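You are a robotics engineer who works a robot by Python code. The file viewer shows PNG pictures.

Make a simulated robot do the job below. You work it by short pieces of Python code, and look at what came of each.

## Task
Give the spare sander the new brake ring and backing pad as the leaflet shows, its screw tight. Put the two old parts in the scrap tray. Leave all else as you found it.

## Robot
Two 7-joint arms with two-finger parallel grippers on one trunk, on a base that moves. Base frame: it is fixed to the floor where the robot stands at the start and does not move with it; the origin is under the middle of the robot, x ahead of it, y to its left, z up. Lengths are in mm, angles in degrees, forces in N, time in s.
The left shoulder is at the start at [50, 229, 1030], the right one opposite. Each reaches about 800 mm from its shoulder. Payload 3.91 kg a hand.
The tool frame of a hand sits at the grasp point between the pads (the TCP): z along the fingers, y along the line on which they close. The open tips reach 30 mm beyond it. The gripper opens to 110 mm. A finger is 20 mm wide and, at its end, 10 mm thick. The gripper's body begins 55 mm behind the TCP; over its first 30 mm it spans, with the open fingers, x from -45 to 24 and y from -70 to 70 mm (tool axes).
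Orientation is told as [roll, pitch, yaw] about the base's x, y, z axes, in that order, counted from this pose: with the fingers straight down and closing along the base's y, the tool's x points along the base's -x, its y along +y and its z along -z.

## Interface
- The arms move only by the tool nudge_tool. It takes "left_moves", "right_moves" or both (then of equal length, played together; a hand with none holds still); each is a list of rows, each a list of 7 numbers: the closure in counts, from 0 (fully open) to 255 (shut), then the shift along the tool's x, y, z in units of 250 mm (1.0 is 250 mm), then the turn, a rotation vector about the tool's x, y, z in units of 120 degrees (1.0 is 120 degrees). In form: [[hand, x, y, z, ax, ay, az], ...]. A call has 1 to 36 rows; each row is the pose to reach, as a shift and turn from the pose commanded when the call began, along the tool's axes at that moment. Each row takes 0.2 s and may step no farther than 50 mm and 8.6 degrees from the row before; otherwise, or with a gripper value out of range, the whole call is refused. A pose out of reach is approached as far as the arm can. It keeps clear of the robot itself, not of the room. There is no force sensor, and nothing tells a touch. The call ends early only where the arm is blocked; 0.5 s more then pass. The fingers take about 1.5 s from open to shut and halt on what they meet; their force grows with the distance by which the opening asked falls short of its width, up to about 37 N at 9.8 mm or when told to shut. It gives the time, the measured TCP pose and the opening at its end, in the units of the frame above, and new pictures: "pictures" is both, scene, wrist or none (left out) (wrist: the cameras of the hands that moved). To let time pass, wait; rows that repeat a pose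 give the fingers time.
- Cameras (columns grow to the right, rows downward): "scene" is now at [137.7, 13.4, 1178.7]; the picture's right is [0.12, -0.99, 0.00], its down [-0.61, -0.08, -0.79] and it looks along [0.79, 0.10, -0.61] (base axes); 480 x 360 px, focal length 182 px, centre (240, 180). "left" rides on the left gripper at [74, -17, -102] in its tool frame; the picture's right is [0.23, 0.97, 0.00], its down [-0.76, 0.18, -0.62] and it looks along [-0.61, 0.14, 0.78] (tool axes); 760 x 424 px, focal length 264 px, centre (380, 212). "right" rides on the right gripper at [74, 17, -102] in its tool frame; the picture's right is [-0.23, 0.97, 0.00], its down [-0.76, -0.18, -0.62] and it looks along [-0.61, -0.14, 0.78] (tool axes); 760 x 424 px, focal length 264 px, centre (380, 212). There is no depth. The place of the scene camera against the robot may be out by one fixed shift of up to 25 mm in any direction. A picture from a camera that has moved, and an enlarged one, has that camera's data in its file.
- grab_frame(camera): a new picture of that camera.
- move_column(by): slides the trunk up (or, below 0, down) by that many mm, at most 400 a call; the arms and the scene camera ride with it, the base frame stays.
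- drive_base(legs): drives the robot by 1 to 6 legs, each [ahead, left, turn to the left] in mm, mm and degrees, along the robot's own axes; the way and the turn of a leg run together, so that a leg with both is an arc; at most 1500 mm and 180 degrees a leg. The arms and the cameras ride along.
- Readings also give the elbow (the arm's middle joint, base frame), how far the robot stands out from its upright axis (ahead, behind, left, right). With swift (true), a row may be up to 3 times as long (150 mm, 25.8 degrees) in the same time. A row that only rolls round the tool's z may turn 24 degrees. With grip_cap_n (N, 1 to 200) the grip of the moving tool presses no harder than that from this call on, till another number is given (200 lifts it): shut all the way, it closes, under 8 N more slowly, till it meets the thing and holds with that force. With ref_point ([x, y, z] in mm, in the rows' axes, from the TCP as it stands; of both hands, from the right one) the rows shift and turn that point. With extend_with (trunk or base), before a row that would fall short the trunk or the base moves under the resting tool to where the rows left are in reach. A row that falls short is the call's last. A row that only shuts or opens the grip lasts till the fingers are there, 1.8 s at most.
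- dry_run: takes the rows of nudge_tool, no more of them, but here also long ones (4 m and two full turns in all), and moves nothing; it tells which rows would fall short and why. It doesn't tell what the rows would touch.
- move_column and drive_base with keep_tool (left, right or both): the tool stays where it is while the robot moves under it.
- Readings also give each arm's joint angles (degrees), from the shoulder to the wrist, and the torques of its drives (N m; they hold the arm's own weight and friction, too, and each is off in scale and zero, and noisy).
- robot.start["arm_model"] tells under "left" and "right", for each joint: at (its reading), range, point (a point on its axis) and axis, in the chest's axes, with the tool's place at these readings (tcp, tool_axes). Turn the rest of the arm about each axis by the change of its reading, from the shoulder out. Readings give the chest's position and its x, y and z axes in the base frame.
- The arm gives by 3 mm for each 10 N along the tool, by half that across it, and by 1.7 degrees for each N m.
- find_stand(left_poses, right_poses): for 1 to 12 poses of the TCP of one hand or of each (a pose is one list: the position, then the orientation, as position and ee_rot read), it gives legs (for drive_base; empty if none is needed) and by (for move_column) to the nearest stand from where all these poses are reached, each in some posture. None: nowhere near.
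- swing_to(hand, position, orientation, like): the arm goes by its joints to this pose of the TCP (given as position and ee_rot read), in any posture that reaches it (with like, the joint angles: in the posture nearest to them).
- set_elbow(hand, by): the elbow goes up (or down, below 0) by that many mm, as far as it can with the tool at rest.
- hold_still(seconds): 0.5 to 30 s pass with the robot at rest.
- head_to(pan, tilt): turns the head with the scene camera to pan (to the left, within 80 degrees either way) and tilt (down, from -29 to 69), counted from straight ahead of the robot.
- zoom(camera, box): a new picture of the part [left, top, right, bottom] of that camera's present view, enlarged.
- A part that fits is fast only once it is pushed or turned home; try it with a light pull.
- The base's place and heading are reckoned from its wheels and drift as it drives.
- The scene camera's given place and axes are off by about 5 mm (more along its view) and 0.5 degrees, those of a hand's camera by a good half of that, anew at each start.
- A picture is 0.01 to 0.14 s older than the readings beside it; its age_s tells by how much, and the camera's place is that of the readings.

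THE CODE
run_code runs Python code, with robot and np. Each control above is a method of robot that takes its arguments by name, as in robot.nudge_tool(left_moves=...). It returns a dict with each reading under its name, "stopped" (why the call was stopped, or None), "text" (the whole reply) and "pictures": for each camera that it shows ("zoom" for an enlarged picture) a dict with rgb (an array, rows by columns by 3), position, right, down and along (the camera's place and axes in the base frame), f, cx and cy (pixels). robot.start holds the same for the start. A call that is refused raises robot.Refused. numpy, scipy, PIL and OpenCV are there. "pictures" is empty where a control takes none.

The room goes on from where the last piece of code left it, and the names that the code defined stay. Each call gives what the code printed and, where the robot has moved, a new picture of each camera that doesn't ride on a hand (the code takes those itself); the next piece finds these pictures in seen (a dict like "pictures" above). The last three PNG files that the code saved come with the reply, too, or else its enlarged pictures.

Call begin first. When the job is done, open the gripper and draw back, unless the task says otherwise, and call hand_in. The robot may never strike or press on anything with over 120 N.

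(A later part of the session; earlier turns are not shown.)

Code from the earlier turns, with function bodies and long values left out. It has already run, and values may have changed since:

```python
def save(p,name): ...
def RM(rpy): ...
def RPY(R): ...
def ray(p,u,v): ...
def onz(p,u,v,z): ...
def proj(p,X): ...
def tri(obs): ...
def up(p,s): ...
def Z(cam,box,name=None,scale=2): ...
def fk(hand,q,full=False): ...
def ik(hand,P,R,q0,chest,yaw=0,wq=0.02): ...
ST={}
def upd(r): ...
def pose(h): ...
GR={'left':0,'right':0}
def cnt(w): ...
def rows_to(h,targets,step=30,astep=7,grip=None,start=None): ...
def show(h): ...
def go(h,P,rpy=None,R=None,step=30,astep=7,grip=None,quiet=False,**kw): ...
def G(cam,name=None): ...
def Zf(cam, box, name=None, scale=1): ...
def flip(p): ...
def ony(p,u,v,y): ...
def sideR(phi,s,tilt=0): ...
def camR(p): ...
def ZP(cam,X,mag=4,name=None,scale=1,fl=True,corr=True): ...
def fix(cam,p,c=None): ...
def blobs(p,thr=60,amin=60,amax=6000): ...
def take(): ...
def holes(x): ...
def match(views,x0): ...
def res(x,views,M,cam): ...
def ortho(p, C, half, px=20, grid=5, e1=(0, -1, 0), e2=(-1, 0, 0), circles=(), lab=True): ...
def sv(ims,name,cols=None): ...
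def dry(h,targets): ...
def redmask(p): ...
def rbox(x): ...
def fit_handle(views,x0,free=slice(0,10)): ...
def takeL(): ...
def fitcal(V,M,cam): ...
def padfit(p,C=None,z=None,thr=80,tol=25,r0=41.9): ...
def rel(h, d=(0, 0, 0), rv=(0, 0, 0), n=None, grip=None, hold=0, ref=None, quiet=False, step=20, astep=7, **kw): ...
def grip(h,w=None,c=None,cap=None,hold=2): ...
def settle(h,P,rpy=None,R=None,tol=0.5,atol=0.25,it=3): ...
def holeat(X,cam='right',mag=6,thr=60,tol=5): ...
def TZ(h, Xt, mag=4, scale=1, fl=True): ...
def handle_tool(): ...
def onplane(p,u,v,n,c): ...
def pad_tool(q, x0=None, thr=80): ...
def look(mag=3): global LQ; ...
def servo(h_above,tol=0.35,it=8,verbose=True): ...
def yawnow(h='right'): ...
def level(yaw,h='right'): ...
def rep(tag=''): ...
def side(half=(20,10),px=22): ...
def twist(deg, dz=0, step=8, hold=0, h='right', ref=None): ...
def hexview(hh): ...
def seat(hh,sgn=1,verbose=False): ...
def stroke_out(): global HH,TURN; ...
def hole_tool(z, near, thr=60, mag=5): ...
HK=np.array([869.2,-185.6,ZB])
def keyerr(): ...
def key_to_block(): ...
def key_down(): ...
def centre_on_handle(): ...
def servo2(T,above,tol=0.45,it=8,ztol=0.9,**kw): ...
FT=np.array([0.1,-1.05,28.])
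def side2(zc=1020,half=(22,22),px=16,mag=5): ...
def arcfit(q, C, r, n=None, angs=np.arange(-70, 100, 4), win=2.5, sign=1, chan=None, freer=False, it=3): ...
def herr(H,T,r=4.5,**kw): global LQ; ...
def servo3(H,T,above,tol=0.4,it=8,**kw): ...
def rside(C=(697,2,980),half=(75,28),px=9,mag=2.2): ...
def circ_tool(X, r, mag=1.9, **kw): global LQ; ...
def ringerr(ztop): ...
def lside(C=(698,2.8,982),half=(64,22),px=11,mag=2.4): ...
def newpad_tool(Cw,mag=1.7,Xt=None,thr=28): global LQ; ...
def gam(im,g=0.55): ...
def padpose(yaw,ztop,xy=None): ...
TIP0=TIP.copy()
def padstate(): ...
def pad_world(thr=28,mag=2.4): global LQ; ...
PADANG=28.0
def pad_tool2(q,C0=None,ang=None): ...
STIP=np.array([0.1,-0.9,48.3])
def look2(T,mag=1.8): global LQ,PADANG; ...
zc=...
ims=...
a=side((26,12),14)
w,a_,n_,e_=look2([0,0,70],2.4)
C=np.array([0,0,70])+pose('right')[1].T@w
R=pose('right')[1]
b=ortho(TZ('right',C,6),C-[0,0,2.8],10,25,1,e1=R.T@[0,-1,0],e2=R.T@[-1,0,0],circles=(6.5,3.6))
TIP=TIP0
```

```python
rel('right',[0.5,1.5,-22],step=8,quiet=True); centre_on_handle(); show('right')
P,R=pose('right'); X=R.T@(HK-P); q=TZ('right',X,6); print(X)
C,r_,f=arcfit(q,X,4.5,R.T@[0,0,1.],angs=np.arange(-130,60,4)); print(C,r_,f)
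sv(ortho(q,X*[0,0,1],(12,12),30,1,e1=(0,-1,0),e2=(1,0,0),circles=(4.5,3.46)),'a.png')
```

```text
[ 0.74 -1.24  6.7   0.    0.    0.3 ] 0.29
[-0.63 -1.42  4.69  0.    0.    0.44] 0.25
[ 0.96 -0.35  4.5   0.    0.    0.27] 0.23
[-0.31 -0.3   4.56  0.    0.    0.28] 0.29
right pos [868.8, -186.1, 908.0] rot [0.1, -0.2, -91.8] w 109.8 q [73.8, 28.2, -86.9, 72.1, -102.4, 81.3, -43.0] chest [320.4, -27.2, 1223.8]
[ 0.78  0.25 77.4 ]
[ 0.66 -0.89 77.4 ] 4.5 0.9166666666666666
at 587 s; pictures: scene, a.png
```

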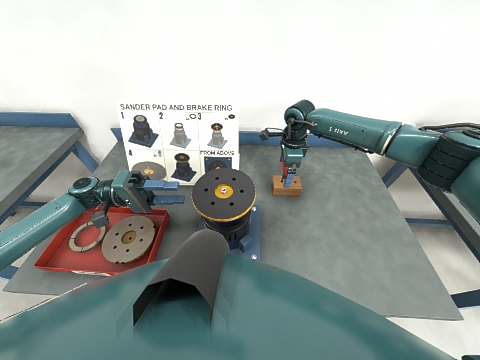

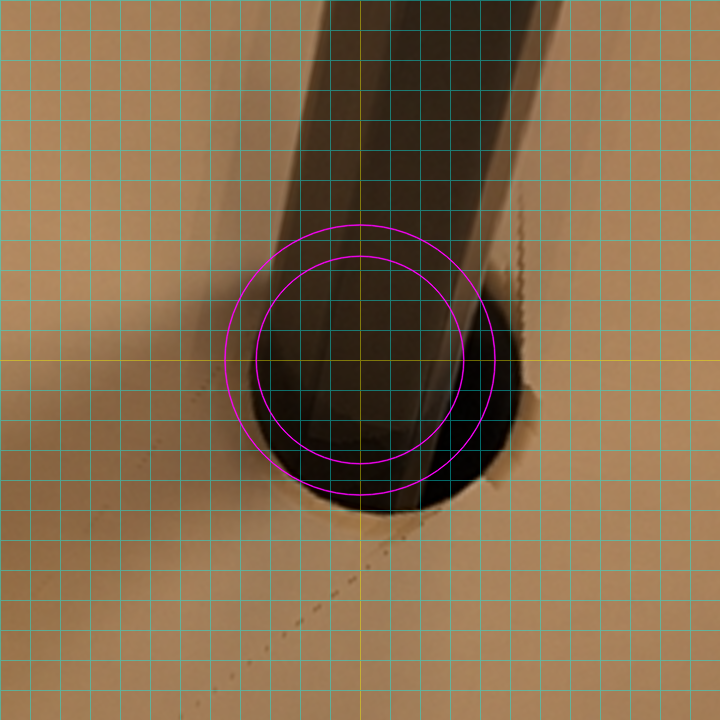

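```python
grip('right',c=255,cap=200,hold=3)
rel('right',[0,0,20],step=5,quiet=True); rel('right',[0,0,45],step=10,quiet=True)
go('right',[868,-185,1170],[0,0,-90],quiet=True); go('right',[696.7,2.5,1170],[0,0,-14.3],quiet=True); go('right',[696.7,2.5,1136],[0,0,-14.3],step=8,quiet=True); level(-14.3); show('right')
def look(mag=3):
    global LQ,PADANG
    LQ=TZ('right',[0,0,122],mag); C,a,n,e=pad_tool2(LQ); R=pose('right')[1]
    if n>=3 and e<2: PADANG=a
    return R@(C-TIP),a,n,e
w,a_,n_,e_=look(); C=TIP+pose('right')[1].T@w; print(C,a_,n_,e_)
q6=TZ('right',[0,0,120],6); Q=up(q6,2)
sv(side((28,14),24),'a.png'); sv(Q,'b.png')
```

```text
right pos [868.8, -186.1, 908.0] rot [0.1, -0.2, -91.8] w 89.5 q [73.8, 28.2, -86.9, 72.1, -102.4, 81.4, -43.0] chest [320.4, -27.2, 1223.8]
right pos [698.1, 1.8, 1135.0] rot [0.0, -0.1, -14.1] w 89.5 q [99.5, 11.4, -82.0, 99.1, -79.1, 98.1, -76.1] chest [320.9, -27.5, 1225.5]
[  0.01   0.1  130.25] 28.094482121957423 5 0.36017436322362073
at 597 s; pictures: scene, a.png, b.png
```

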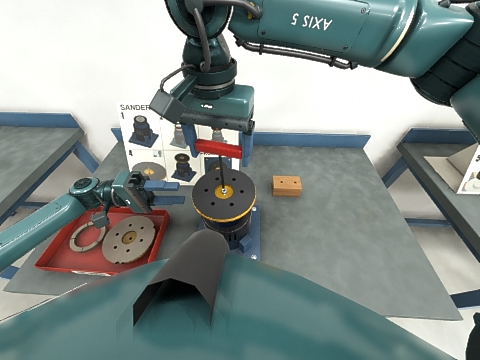

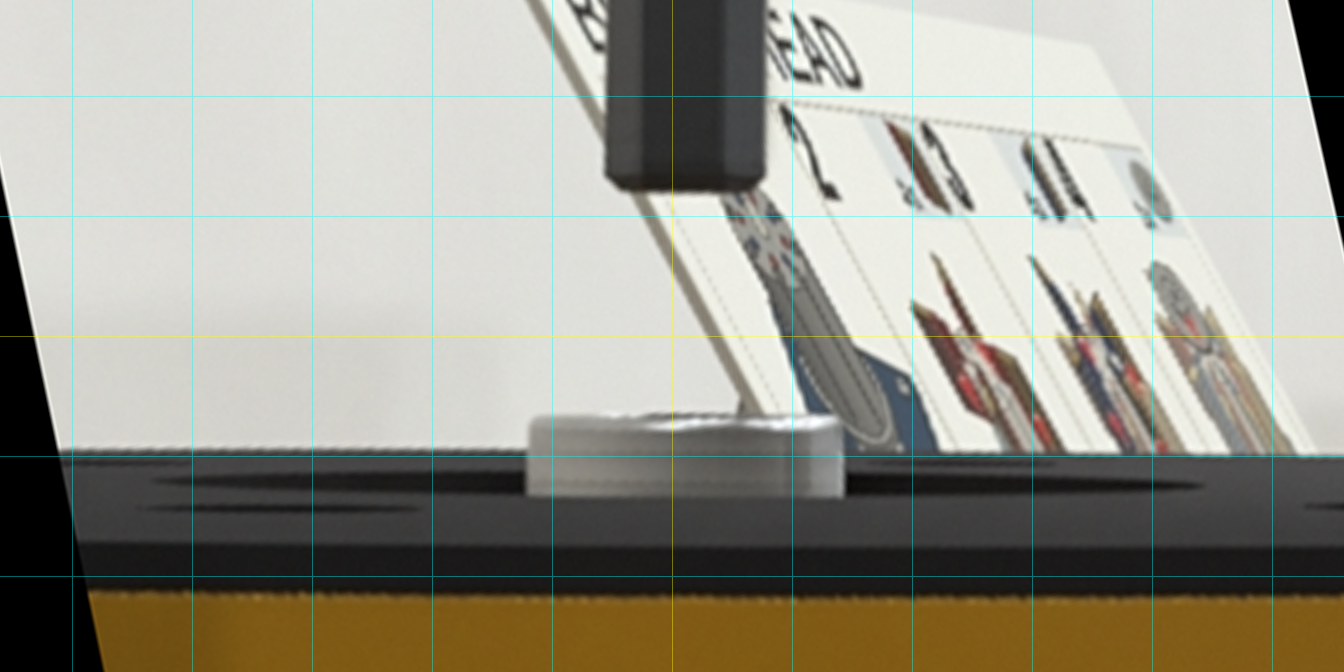

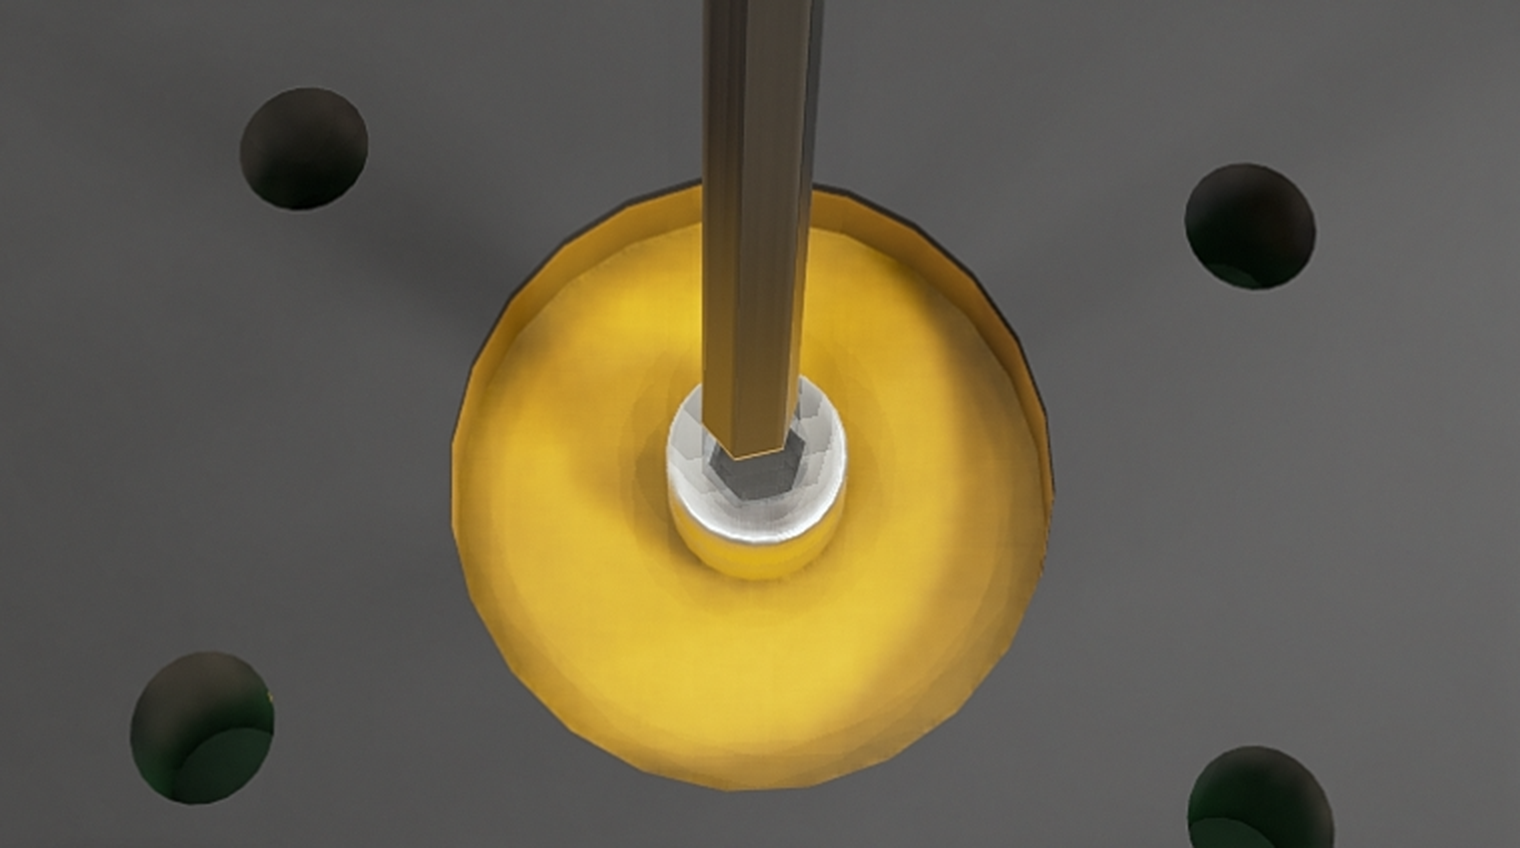

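```python
cs=np.array([onplane(Q,u,v,[0,0,1],117.4) for u,v in [(702,421),(736,459),(783,449)]]); c=cs[0]+cs[2]-cs[1]; print(c)
TIP=np.array([c[0]+0.15,c[1],118.1]); HH=2.75; YS=45.7
def stroke_in(deg=240,chunks=3):
    global HH
    ok=seat(HH,sgn=-1)
    if not ok: return False
    y0=yawnow()
    for i in range(chunks):
        twist(-deg/chunks,-1.25*deg/360/chunks); w,a=rep()
        if abs(ST['right_joint torques'][6])>0.5: print('torque up'); break
    HH-=1.25*(y0-yawnow())/360; print(' HH',round(HH,2),'depth',round(w[2]+HH,2))
    return True
def back(y):
    twist(1.0); rel('right',[0,0,12],step=3,quiet=True); w,*_=look()
    if -w[2]<HH+2: rel('right',[0,0,3],quiet=True)
    im=side((12,14),14); y0=yawnow(); level(y0); twist((y-y0)/2); level((y+y0)/2); twist((y-y0)/2); level(y); return im
twist(60); level(YS); ims=[]
ok=stroke_in()
if ok: ims.append(back(YS)); ok=stroke_in()
if ok: ims.append(back(YS))
sv(ims+[TZ('right',[0,0,120],6)],'a.png')
```

```text
[  0.51   0.41 117.4 ]
 seated depth 4.87 w [0.08 0.18 2.12] yaw 45.6 wig 0
 yaw -34.6 w [0.18 0.34 2.29] pad 27.9 rp [0.0, -0.2] T [-0.07, -0.34, 0.01] gw 89.5 L [696.2, 135.0, 993.6] 44.7
 yaw -114.1 w [-0.01  0.16  2.17] pad 28.2 rp [0.0, -0.2] T [-0.11, -0.35, 0.02] gw 89.5 L [696.1, 135.0, 993.5] 44.7
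 yaw -194.4 w [0.07 0.39 2.53] pad 28.1 rp [-0.2, 0.1] T [-0.19, -0.2, 0.02] gw 89.5 L [696.1, 135.1, 993.6] 44.7
 HH 1.92 depth 4.45
 seated depth 4.61 w [0.19 0.3  2.7 ] yaw 45.8 wig 0
 yaw -34.7 w [0.2  0.26 3.08] pad 28.1 rp [-0.1, 0.1] T [-0.36, -0.55, 0.01] gw 89.5 L [696.1, 135.1, 993.6] 44.7
 yaw -114.6 w [0.16 0.41 3.44] pad 28.2 rp [0.1, -0.2] T [-0.37, -0.39, 0.01] gw 89.5 L [696.0, 135.1, 993.7] 44.7
 yaw -194.8 w [0.15 0.4  3.6 ] pad 28.0 rp [0.0, -0.3] T [-0.86, -0.25, 0.02] gw 89.5 L [695.8, 135.1, 993.6] 44.7
 HH 1.08 depth 4.68
at 642 s; pictures: scene
```

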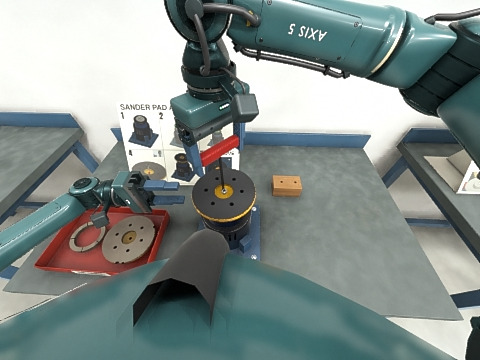

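View /workdir/runs/start0/a.png

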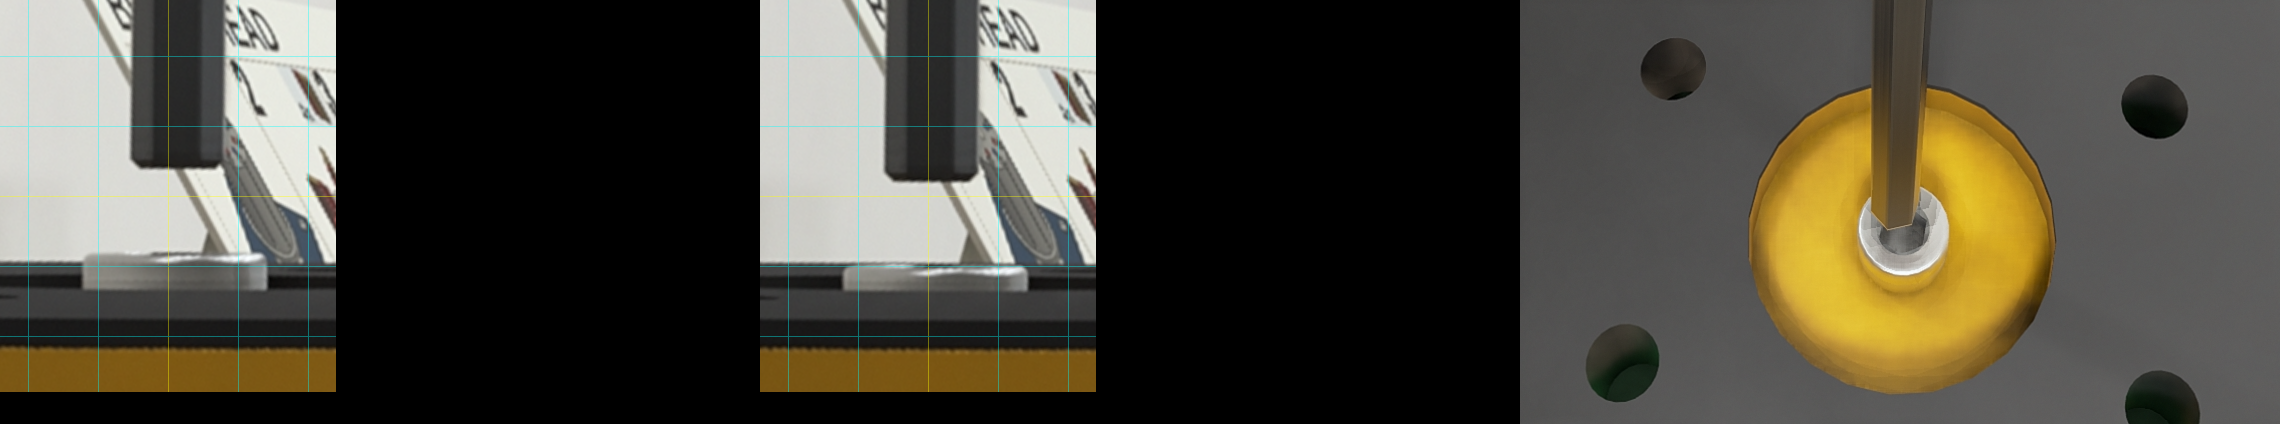

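```python
ims=[]
ok=stroke_in()
if ok: ims.append(back(YS)); ok=stroke_in(240,6)
if ok: ims.append(back(YS))
sv(ims,'a.png'); sv(TZ('right',[0,0,120],6),'b.png')
```

```text
seated depth 4.1 w [0.21 0.26 3.02] yaw 45.7 wig 0
 yaw -34.1 w [0.14 0.36 3.93] pad 28.3 rp [-0.3, 0.3] T [-0.78, -0.09, -0.01] gw 89.5 L [696.1, 135.1, 993.6] 44.7
 yaw -114.6 w [0.03 0.26 3.88] pad 28.1 rp [-0.2, 0.4] T [-0.8, 0.18, -0.03] gw 89.5 L [695.8, 135.2, 993.5] 44.7
 yaw -194.4 w [0.13 0.46 4.11] pad 28.1 rp [-0.1, -0.2] T [-0.59, -0.16, 0.01] gw 89.5 L [696.0, 135.1, 993.6] 44.7
 HH 0.25 depth 4.36
 seated depth 4.11 w [0.23 0.3  3.86] yaw 45.7 wig 0
 yaw 5.8 w [0.21 0.25 4.34] pad 28.2 rp [-0.2, 0.0] T [-0.39, -0.08, -0.05] gw 89.5 L [696.1, 135.1, 993.6] 44.7
 yaw -34.5 w [0.11 0.29 4.57] pad 28.0 rp [0.0, 0.0] T [-0.38, -0.07, 0.0] gw 89.5 L [696.1, 135.2, 993.6] 44.7
 yaw -74.3 w [0.04 0.33 4.66] pad 28.1 rp [-0.5, 0.0] T [-0.86, -0.2, 0.03] gw 89.5 L [696.0, 135.1, 993.6] 44.7
 yaw -114.6 w [0.07 0.42 4.81] pad 28.2 rp [-0.1, 0.0] T [-0.85, 0.14, -0.05] gw 89.5 L [696.0, 135.2, 993.6] 44.7
 yaw -154.5 w [0.07 0.43 5.04] pad 28.1 rp [-0.1, -0.3] T [-1.14, -0.14, 0.02] gw 89.5 L [695.8, 135.1, 993.6] 44.7
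 yaw -194.4 w [0.17 0.47 5.11] pad 28.1 rp [0.2, -0.5] T [-0.9, -0.16, 0.02] gw 89.5 L [696.0, 135.2, 993.6] 44.7
 HH -0.59 depth 4.52
at 686 s; pictures: scene, a.png, b.png
```

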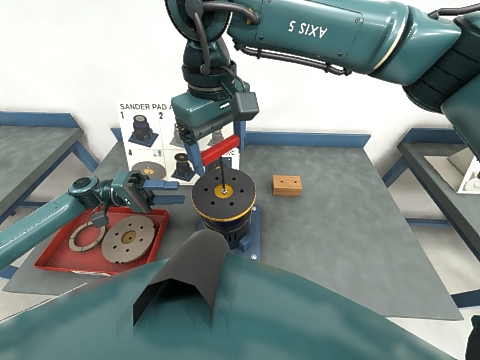

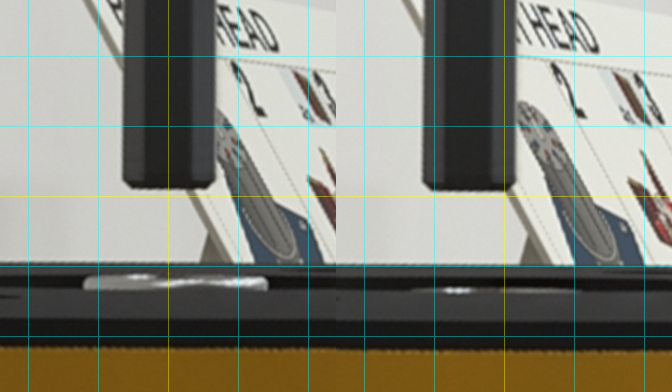

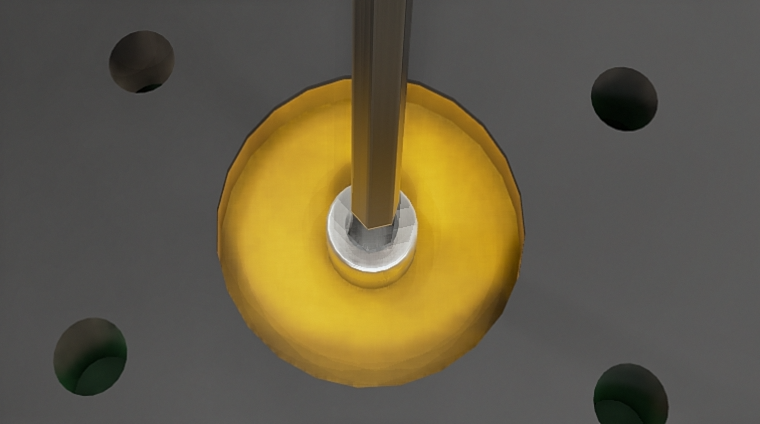

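```python
go('left',[697,95,993],[-90,0,0],step=10,quiet=True); settle('left',[697.2,94.3,993.0],[-90,0,0],tol=1.2,it=2)
p=ZP('left',[697,65,993],2.5); a=np.rot90(p['rgb'])
grip('left',c=255,cap=200,hold=3); print(ST['left_joint torques'],look())
p=ZP('left',[697,65,993],2.5); b=np.rot90(p['rgb'])
sv([a,b],'a.png')
```

```text
left pos [697.4, 94.5, 993.3] rot [-90.0, 0.2, 0.2] w 44.7 q [14.8, 49.2, -34.8, 103.5, 140.3, -57.7, -3.5] chest [320.4, -26.3, 1223.8]
left pos [697.8, 94.7, 992.9] rot [-90.2, -0.2, 0.0] w 18.1 q [15.0, 48.9, -34.8, 103.0, 140.4, -58.5, -4.0] chest [320.3, -26.3, 1223.8]
[8.14, 6.39, 4.11, 2.87, 0.85, -0.16, 0.03] (array([-0.01,  0.75, -6.96]), np.float64(28.12235017588685), 5, np.float64(0.36478716088547003))
at 690 s; pictures: scene, a.png
```

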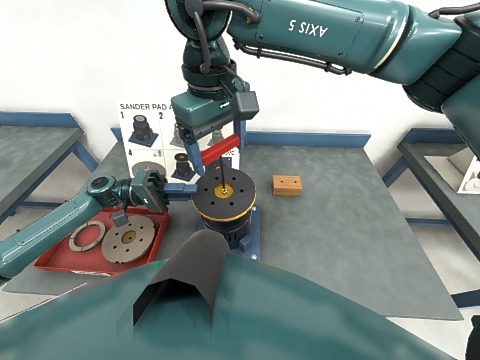

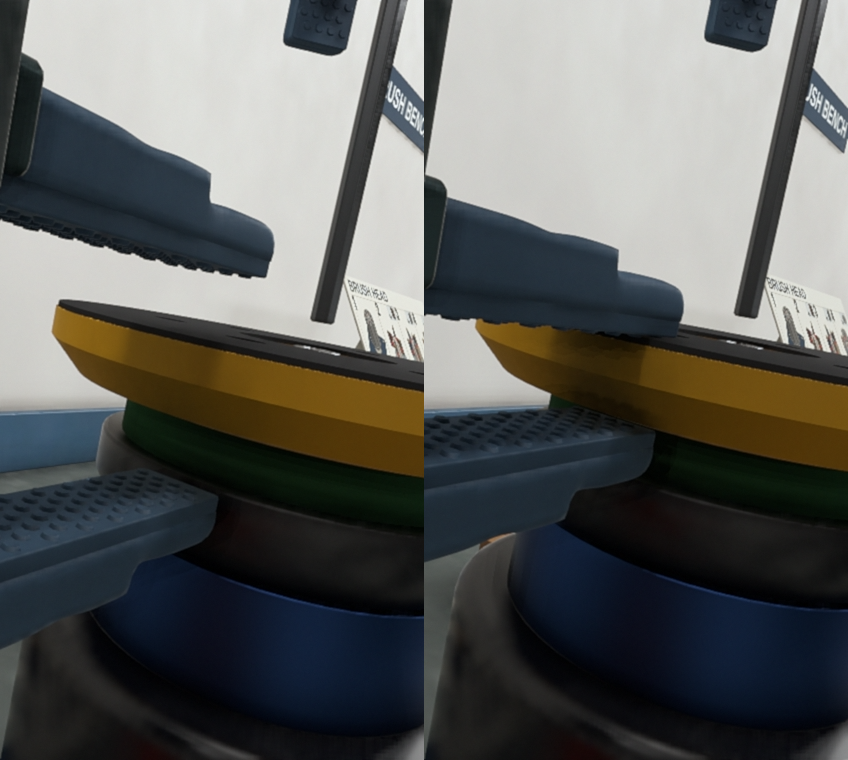

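```python
ok=seat(HH,sgn=-1); y0=yawnow(); cmd=0
if ok:
    for st in [30,30,30]+[10]*6+[6]*15:
        twist(-st,-1.25*st/360,hold=1); cmd+=st; w,a=rep('cmd %d lag %.1f'%(cmd,cmd-(y0-yawnow())))
        if abs(ST['right_joint torques'][6])>0.45 or abs(a-28.1)>4: break
sv(TZ('right',[0,0,60],2),'a.png')
```

```text
seated depth 4.76 w [0.25 0.17 5.35] yaw 45.7 wig 0
cmd 30 lag 0.1 yaw 15.8 w [0.09 0.09 5.51] pad 28.2 rp [0.1, -0.3] T [-0.05, -0.22, 0.03] gw 89.5 L [697.6, 94.5, 992.9] 18.1
cmd 60 lag -0.1 yaw -14.4 w [-0.01  0.2   5.59] pad 28.1 rp [-0.2, 0.0] T [-0.22, -0.46, 0.04] gw 89.5 L [697.6, 94.6, 992.9] 18.1
cmd 90 lag 0.0 yaw -44.3 w [-0.01  0.34  6.01] pad 28.1 rp [-0.1, 0.4] T [-0.52, -0.01, -0.06] gw 89.5 L [697.6, 94.7, 992.9] 18.1
cmd 100 lag 0.3 yaw -54.0 w [-0.01  0.25  5.87] pad 28.1 rp [-0.3, 0.1] T [-0.63, -0.32, -0.04] gw 89.5 L [697.6, 94.7, 992.9] 18.1
cmd 110 lag -0.2 yaw -64.5 w [-0.18  0.36  6.06] pad 28.0 rp [-0.4, 0.2] T [-0.7, -0.27, 0.01] gw 89.5 L [697.5, 94.7, 992.9] 18.1
cmd 120 lag 0.1 yaw -74.2 w [-0.11  0.31  5.81] pad 28.1 rp [-0.1, -0.1] T [-0.45, -0.21, 0.01] gw 89.5 L [697.5, 94.7, 993.0] 18.3
cmd 130 lag 0.0 yaw -84.3 w [-0.12  0.35  6.1 ] pad 28.1 rp [-0.1, -0.1] T [-0.39, -0.09, 0.03] gw 89.5 L [697.5, 94.6, 993.1] 18.3
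cmd 140 lag 0.1 yaw -94.2 w [-0.13  0.25  5.79] pad 28.1 rp [-0.3, -0.4] T [-0.52, -0.48, 0.03] gw 89.5 L [697.5, 94.6, 993.1] 18.3
cmd 150 lag -0.1 yaw -104.4 w [-0.18  0.27  5.88] pad 28.1 rp [-0.6, -0.1] T [-0.61, -0.38, -0.02] gw 89.5 L [697.5, 94.6, 993.2] 18.3
cmd 156 lag 0.3 yaw -110.0 w [-0.13  0.28  5.96] pad 28.0 rp [-0.4, -0.5] T [-0.78, -0.56, 0.05] gw 89.5 L [697.5, 94.6, 993.3] 18.3
cmd 162 lag 0.3 yaw -116.0 w [-0.15  0.23  6.05] pad 28.1 rp [-0.4, -0.1] T [-0.88, -0.33, 0.05] gw 89.5 L [697.5, 94.6, 993.3] 18.3
cmd 168 lag 0.2 yaw -122.1 w [-0.29  0.09  5.69] pad 28.1 rp [-0.1, 0.2] T [-0.51, -0.13, 0.05] gw 89.5 L [697.5, 94.5, 993.4] 18.3
cmd 174 lag 0.0 yaw -128.3 w [-0.28  0.12  5.66] pad 28.0 rp [-0.5, 0.0] T [-0.42, 0.03, 0.06] gw 89.5 L [697.5, 94.5, 993.4] 18.3
cmd 180 lag 0.3 yaw -134.0 w [-0.29  0.06  5.7 ] pad 28.0 rp [-0.6, 0.2] T [-0.42, 0.09, -0.03] gw 89.5 L [697.6, 94.5, 993.5] 18.3
cmd 186 lag 0.3 yaw -140.0 w [-0.38  0.1   5.68] pad 28.1 rp [-0.1, 0.3] T [-0.38, -0.06, -0.02] gw 89.5 L [697.6, 94.5, 993.5] 18.3
cmd 192 lag 0.2 yaw -146.1 w [-0.33  0.15  5.76] pad 28.0 rp [-0.1, 0.2] T [-0.36, -0.08, 0.12] gw 89.5 L [697.5, 94.5, 993.5] 18.3
cmd 198 lag 0.3 yaw -152.0 w [-0.36  0.2   5.68] pad 28.0 rp [-0.3, 0.3] T [-0.45, -0.04, 0.11] gw 89.5 L [697.5, 94.5, 993.5] 18.3
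cmd 204 lag 0.1 yaw -158.2 w [-0.33  0.19  5.81] pad 27.8 rp [-0.3, 0.3] T [-0.4, 0.09, 0.14] gw 89.5 L [697.5, 94.5, 993.5] 18.3
cmd 210 lag 0.5 yaw -163.8 w [-0.25  0.22  5.94] pad 28.0 rp [-0.4, -0.1] T [-0.33, 0.08, 0.15] gw 89.5 L [697.5, 94.5, 993.5] 18.3
cmd 216 lag 0.3 yaw -170.0 w [-0.3   0.21  5.7 ] pad 28.0 rp [-0.2, 0.3] T [-0.33, -0.01, 0.17] gw 89.5 L [697.5, 94.5, 993.4] 18.3
cmd 222 lag 0.3 yaw -176.0 w [-0.21  0.23  5.88] pad 27.9 rp [-0.4, 0.1] T [0.05, -0.1, 0.2] gw 89.5 L [697.6, 94.5, 993.4] 18.3
cmd 228 lag 0.3 yaw -182.0 w [-0.22  0.28  5.79] pad 28.0 rp [-0.3, 0.1] T [-0.03, 0.17, 0.25] gw 89.5 L [697.6, 94.5, 993.4] 18.3
cmd 234 lag 0.3 yaw -188.0 w [-0.17  0.26  6.02] pad 27.9 rp [-0.3, 0.1] T [-0.06, 0.05, 0.24] gw 89.5 L [697.6, 94.5, 993.4] 18.3
cmd 240 lag -0.1 yaw -194.4 w [-0.25  0.24  5.93] pad 27.8 rp [-0.3, 0.2] T [-0.02, -0.04, 0.21] gw 89.5 L [697.6, 94.5, 993.4] 18.3
at 714 s; pictures: scene, a.png
```

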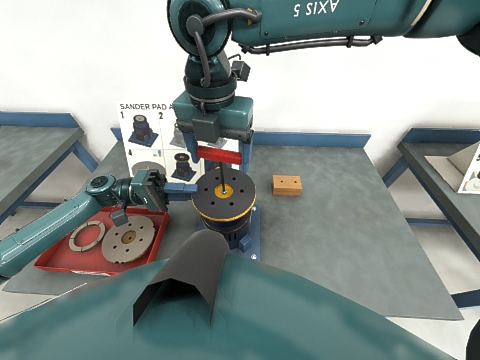

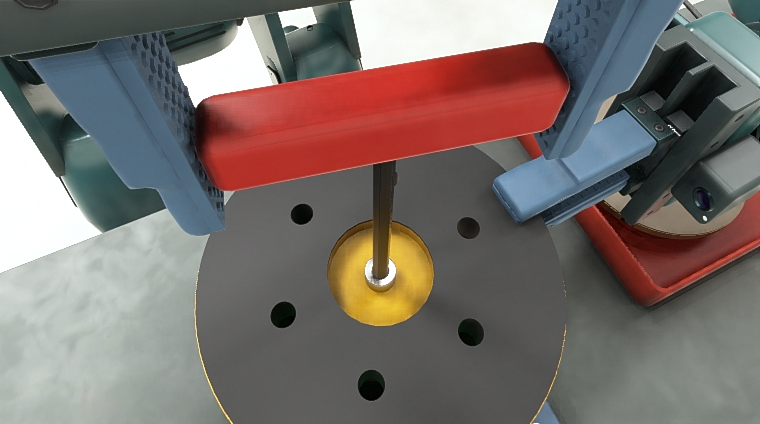

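```python
def T7(n=6):
    v=[ST['right_joint torques'][6]]
    for i in range(n-1):
        upd(robot.nudge_tool(right_moves=[[float(GR['right']),0,0,0,0,0,0]])); v.append(ST['right_joint torques'][6])
    return np.mean(v)
for i in range(12):
    twist(-4,0,hold=1); cmd+=4; t7=T7(4); w,a=rep('cmd %d lag %.1f T7 %.2f'%(cmd,cmd-(y0-yawnow()),t7))
    if abs(t7)>0.6 or abs(a-28.1)>4 or ST['right_joint angles'][6]>160: break
show('right')
```

```text
cmd 244 lag 0.4 T7 0.24 yaw -197.9 w [-0.27  0.32  5.8 ] pad 27.9 rp [-0.4, 0.0] T [0.01, -0.01, 0.2] gw 89.5 L [697.6, 94.5, 993.4] 18.3
cmd 248 lag 0.3 T7 0.28 yaw -202.0 w [-0.27  0.26  5.81] pad 27.9 rp [-0.3, 0.1] T [-0.04, -0.15, 0.26] gw 89.5 L [697.7, 94.5, 993.4] 18.3
cmd 252 lag 0.4 T7 0.28 yaw -205.9 w [-0.25  0.21  5.97] pad 27.9 rp [-0.4, 0.0] T [0.03, -0.12, 0.29] gw 89.5 L [697.7, 94.4, 993.4] 18.3
cmd 256 lag -0.1 T7 0.31 yaw -210.4 w [-0.28  0.24  5.88] pad 27.7 rp [-0.3, 0.1] T [-0.03, -0.27, 0.33] gw 89.5 L [697.7, 94.4, 993.4] 18.3
cmd 260 lag 0.2 T7 0.34 yaw -214.1 w [-0.27  0.3   5.63] pad 27.8 rp [-0.1, 0.2] T [0.03, -0.24, 0.31] gw 89.5 L [697.7, 94.4, 993.4] 18.3
cmd 264 lag 0.4 T7 0.34 yaw -217.9 w [-0.24  0.23  5.92] pad 27.8 rp [-0.5, 0.1] T [0.02, -0.14, 0.34] gw 89.5 L [697.7, 94.4, 993.4] 18.3
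cmd 268 lag 0.5 T7 0.35 yaw -221.8 w [-0.25  0.27  5.69] pad 27.9 rp [-0.4, 0.0] T [0.03, -0.06, 0.33] gw 89.5 L [697.8, 94.4, 993.4] 18.3
cmd 272 lag 0.3 T7 0.38 yaw -226.0 w [-0.24  0.33  5.61] pad 27.8 rp [-0.4, 0.1] T [0.32, -0.07, 0.35] gw 89.5 L [697.8, 94.4, 993.4] 18.3
cmd 276 lag 0.1 T7 0.40 yaw -230.2 w [-0.18  0.23  6.01] pad 27.7 rp [-0.3, 0.0] T [0.07, -0.09, 0.37] gw 89.5 L [697.8, 94.4, 993.4] 18.3
cmd 280 lag 0.5 T7 0.41 yaw -233.8 w [-0.13  0.14  6.06] pad 27.7 rp [-0.5, 0.0] T [0.02, -0.05, 0.42] gw 89.5 L [697.8, 94.4, 993.4] 18.3
cmd 284 lag 0.4 T7 0.41 yaw -237.9 w [-0.22  0.31  5.56] pad 27.7 rp [-0.5, 0.0] T [0.19, -0.12, 0.34] gw 89.5 L [697.8, 94.4, 993.4] 18.4
cmd 288 lag 0.4 T7 0.39 yaw -241.9 w [-0.19  0.22  5.79] pad 27.7 rp [-0.5, -0.1] T [0.01, 0.13, 0.36] gw 89.5 L [697.8, 94.3, 993.4] 18.3
right pos [697.8, 2.9, 1118.1] rot [-0.5, -0.1, 118.1] w 89.5 q [115.1, 11.0, -101.2, 100.3, -66.9, 80.0, 147.4] chest [321.6, -28.4, 1222.8]
at 731 s; pictures: scene, 1420_zoom.png, 1425_zoom.png, 1430_zoom.png
```

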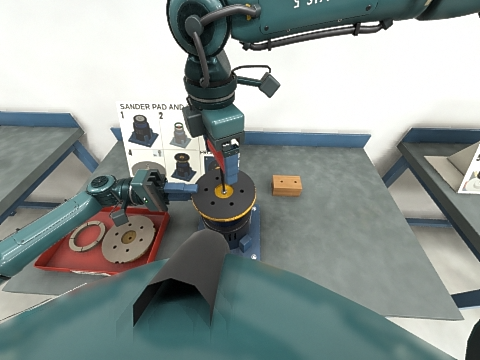

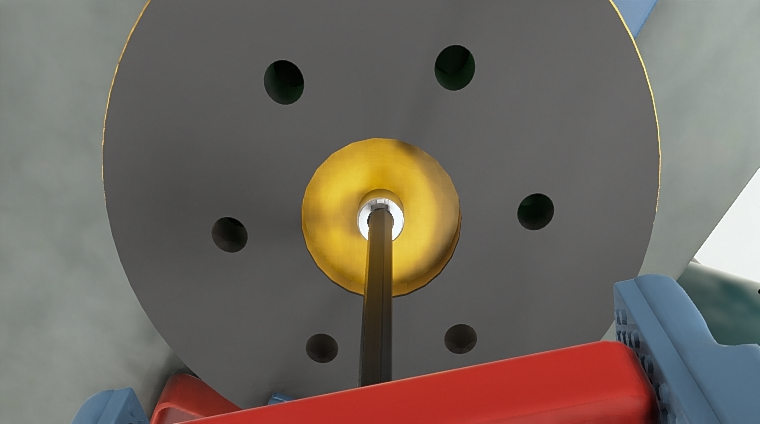

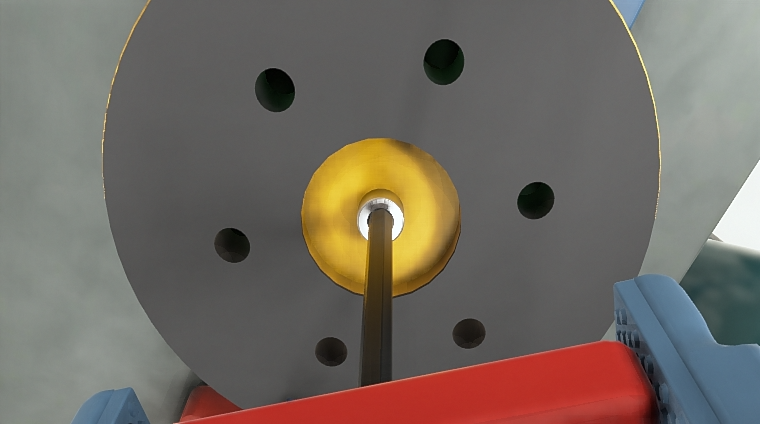

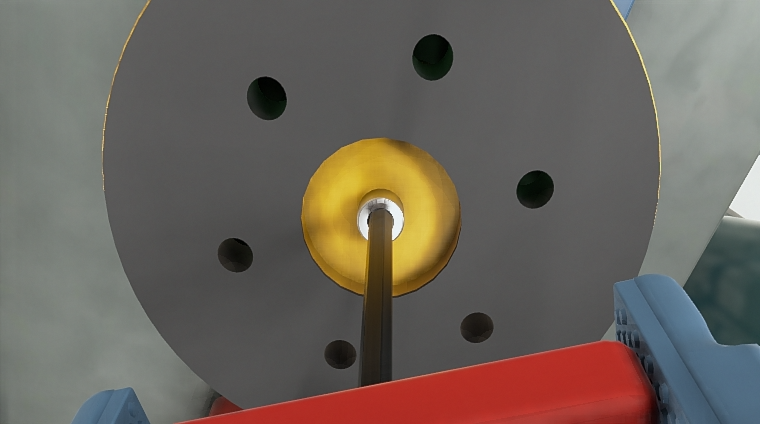

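```python
HH=-1.3
im=back(-1.7)
a=hexview(HH); ok=seat(HH,sgn=-1); y0=yawnow(); cmd=0; LOG=[]
if ok:
    for i in range(14):
        twist(-5,0,hold=1); cmd+=5; t7=T7(4); w,a_=rep('cmd %d lag %.1f T7 %.2f'%(cmd,cmd-(y0-yawnow()),t7)); LOG.append((cmd,t7))
        if abs(t7)>1.0 or abs(a_-28.1)>4: break
sv([a,im],'a.png')
```

```text
wiggle 3 [-0.08 -0.63  5.65]
 seated depth 4.5 w [-0.1 -0.6  5.8] yaw 1.2 wig 3
cmd 5 lag 0.8 T7 0.45 yaw -3.0 w [-0.09 -0.6   5.66] pad 28.0 rp [-0.1, -0.2] T [0.06, -0.04, 0.41] gw 89.5 L [697.6, 94.4, 993.4] 18.3
cmd 10 lag 0.8 T7 0.48 yaw -8.0 w [-0.13 -0.67  5.64] pad 27.8 rp [-0.2, -0.2] T [0.05, -0.06, 0.45] gw 89.5 L [697.8, 94.4, 993.4] 18.3
cmd 15 lag 0.8 T7 0.50 yaw -13.0 w [-0.08 -0.68  5.5 ] pad 27.7 rp [-0.2, -0.1] T [-0.05, -0.24, 0.47] gw 89.5 L [697.9, 94.4, 993.4] 18.3
cmd 20 lag 0.9 T7 0.50 yaw -17.9 w [-0.32 -0.63  5.83] pad 27.7 rp [-0.3, -0.1] T [-0.03, -0.44, 0.47] gw 89.5 L [697.9, 94.4, 993.3] 18.3
cmd 25 lag 1.2 T7 0.54 yaw -22.6 w [-0.29 -0.58  5.87] pad 27.6 rp [-0.2, -0.2] T [-0.11, -0.62, 0.52] gw 89.5 L [698.3, 94.0, 994.0] 18.3
cmd 30 lag 1.2 T7 0.56 yaw -27.6 w [-0.3  -0.67  5.78] pad 27.8 rp [-0.4, -0.2] T [-0.04, -0.59, 0.52] gw 89.5 L [698.3, 94.0, 994.0] 18.3
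cmd 35 lag 1.1 T7 0.56 yaw -32.7 w [-0.37 -0.69  5.65] pad 27.7 rp [-0.2, -0.1] T [0.0, -0.18, 0.55] gw 89.5 L [698.3, 94.0, 994.0] 18.3
cmd 40 lag 0.3 T7 0.28 yaw -38.5 w [-0.43 -0.6   5.92] pad 27.6 rp [-0.2, -0.1] T [-0.19, -0.28, 0.25] gw 89.5 L [698.2, 94.0, 994.0] 18.3
cmd 45 lag 0.7 T7 0.30 yaw -43.1 w [-0.46 -0.54  5.89] pad 27.7 rp [-0.2, -0.1] T [-0.09, -0.05, 0.26] gw 89.5 L [698.2, 94.0, 994.0] 18.3
cmd 50 lag 1.3 T7 0.73 yaw -47.5 w [-0.52 -0.66  5.93] pad 27.7 rp [-0.1, 0.0] T [0.1, -0.2, 0.71] gw 89.5 L [698.1, 94.1, 994.0] 18.3
cmd 55 lag 2.5 T7 1.39 yaw -51.3 w [-0.5  -1.56  6.89] pad 27.7 rp [0.1, -0.1] T [0.22, 0.29, 1.31] gw 89.7 L [698.1, 94.1, 994.0] 18.3
at 769 s; pictures: scene, a.png
```

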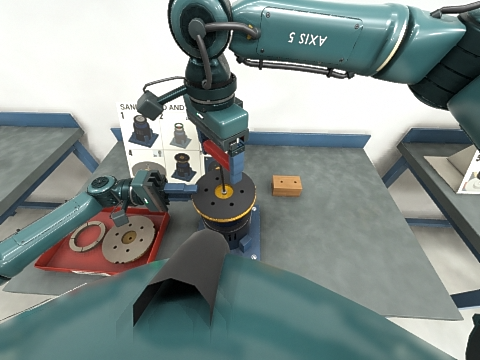

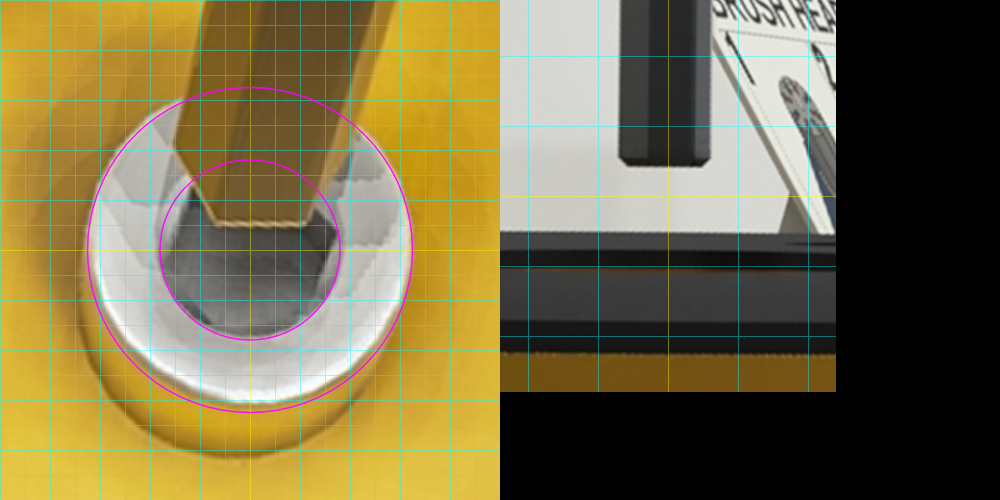

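```python
print(T7(4),look(),look())
a=TZ('right',[0,0,120],6); b=TZ('right',[0,0,60],2)
sv([a,b],'a.png'); sv(side((20,14),20),'b.png')
```

```text
1.165 (array([-0.36, -1.64,  6.92]), np.float64(27.71281605441974), 6, np.float64(0.532601211588144)) (array([-0.35, -1.63,  6.84]), np.float64(27.75122746808429), 6, np.float64(0.4228714052438818))
at 776 s; pictures: scene, a.png, b.png
```

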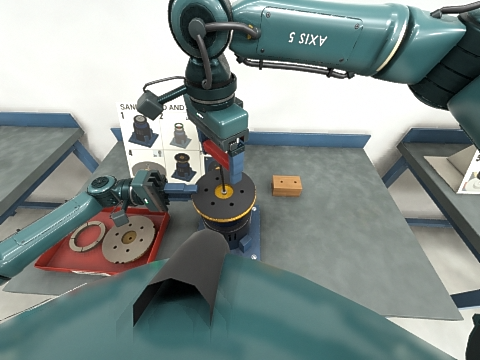

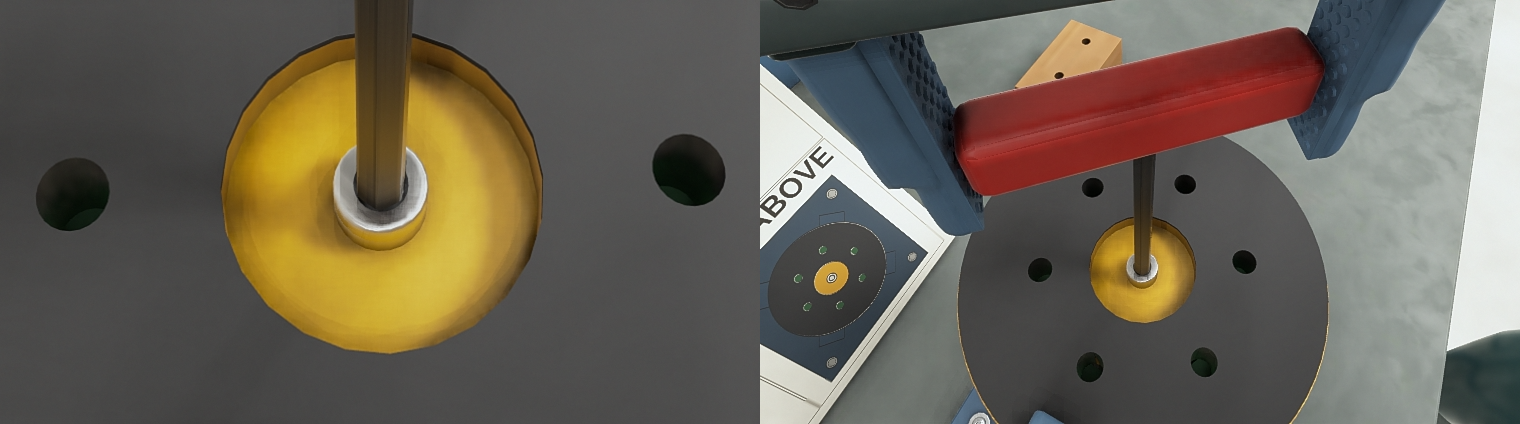

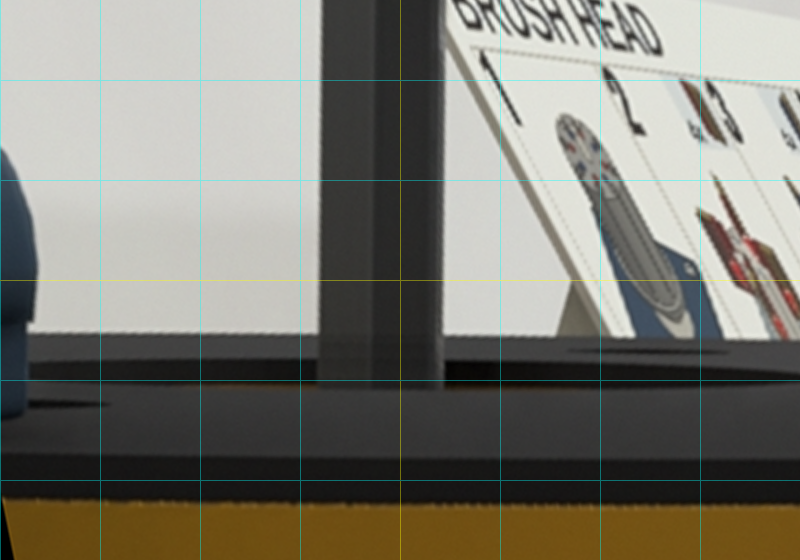

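```python
for i in range(4):
    t7=T7(3); print(t7,yawnow())
    if t7<0.15: break
    twist(min(2.0,max(0.6,t7*1.6)),hold=1)
rel('right',[0,0,8],step=2,quiet=True); rel('right',[0,0,25],step=5,quiet=True); print(ST['right_gripper_width'],ST['right_joint torques'])
w,a_,n_,e_=look(); R=pose('right')[1]; C=TIP+R.T@w; print(w,a_,n_,e_)
q6=TZ('right',C,6)
sv([ortho(q6,C+[0,0,1.5],10,30,1,e1=R.T@[0,-1,0],e2=R.T@[-1,0,0],circles=(6.5,3.6)),q6],'a.png'); sv(TZ('right',[0,0,60],2),'b.png')
```

```text
1.04 -51.8
0.4633333333333333 -51.4
0.25666666666666665 -51.0
0.18000000000000002 -50.7
90.1 [13.44, -0.12, 5.47, -1.63, -0.04, -0.01, -0.01]
[ -0.58   1.06 -27.25] 27.50030872224094 6 0.2199136353300446
at 787 s; pictures: scene, a.png, b.png
```

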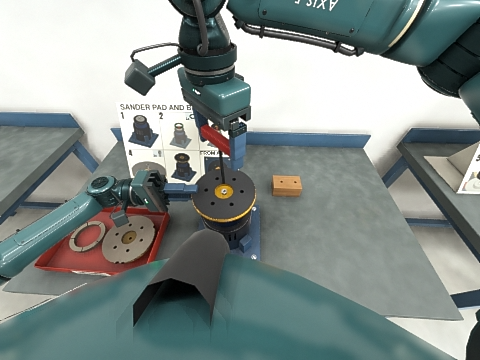

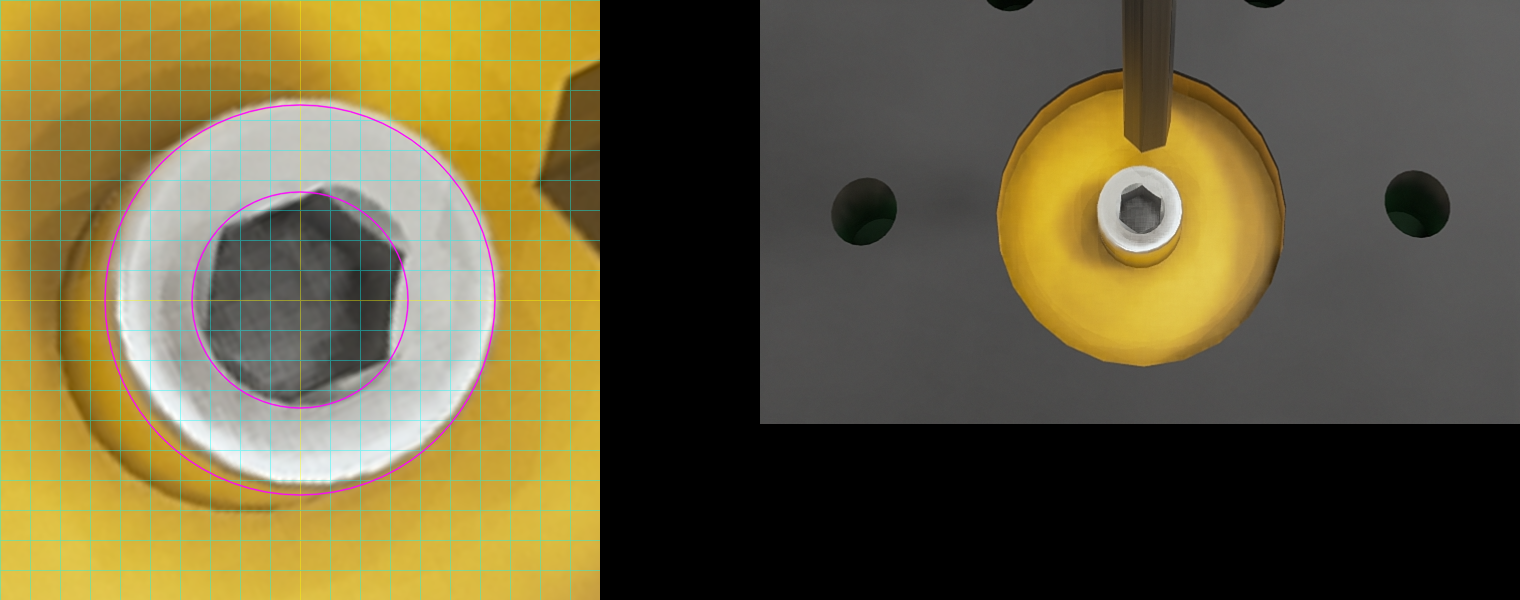

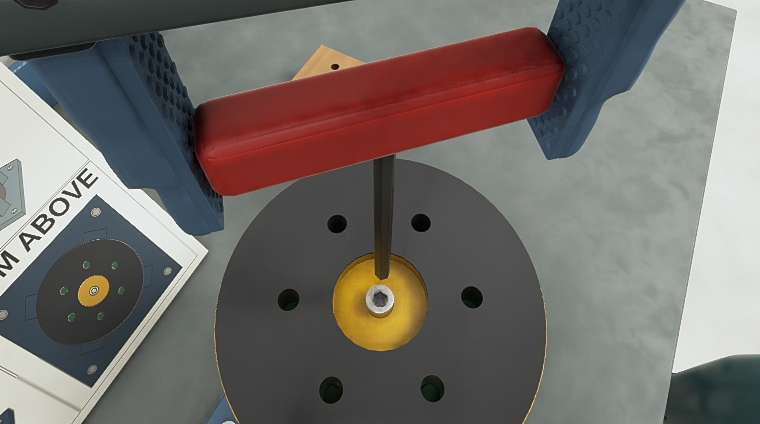

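```python
rel('right',[0,0,-16],step=4,quiet=True,hold=1)
w,a_,n_,e_=look(); R=pose('right')[1]; C=TIP+R.T@w; print(C)
q6=TZ('right',[0,0,118],6); Q=up(q6,2)
sv(side((20,14),24),'a.png'); sv(Q,'b.png')
```

```text
[  0.25   0.31 128.15]
at 788 s; pictures: scene, a.png, b.png
```

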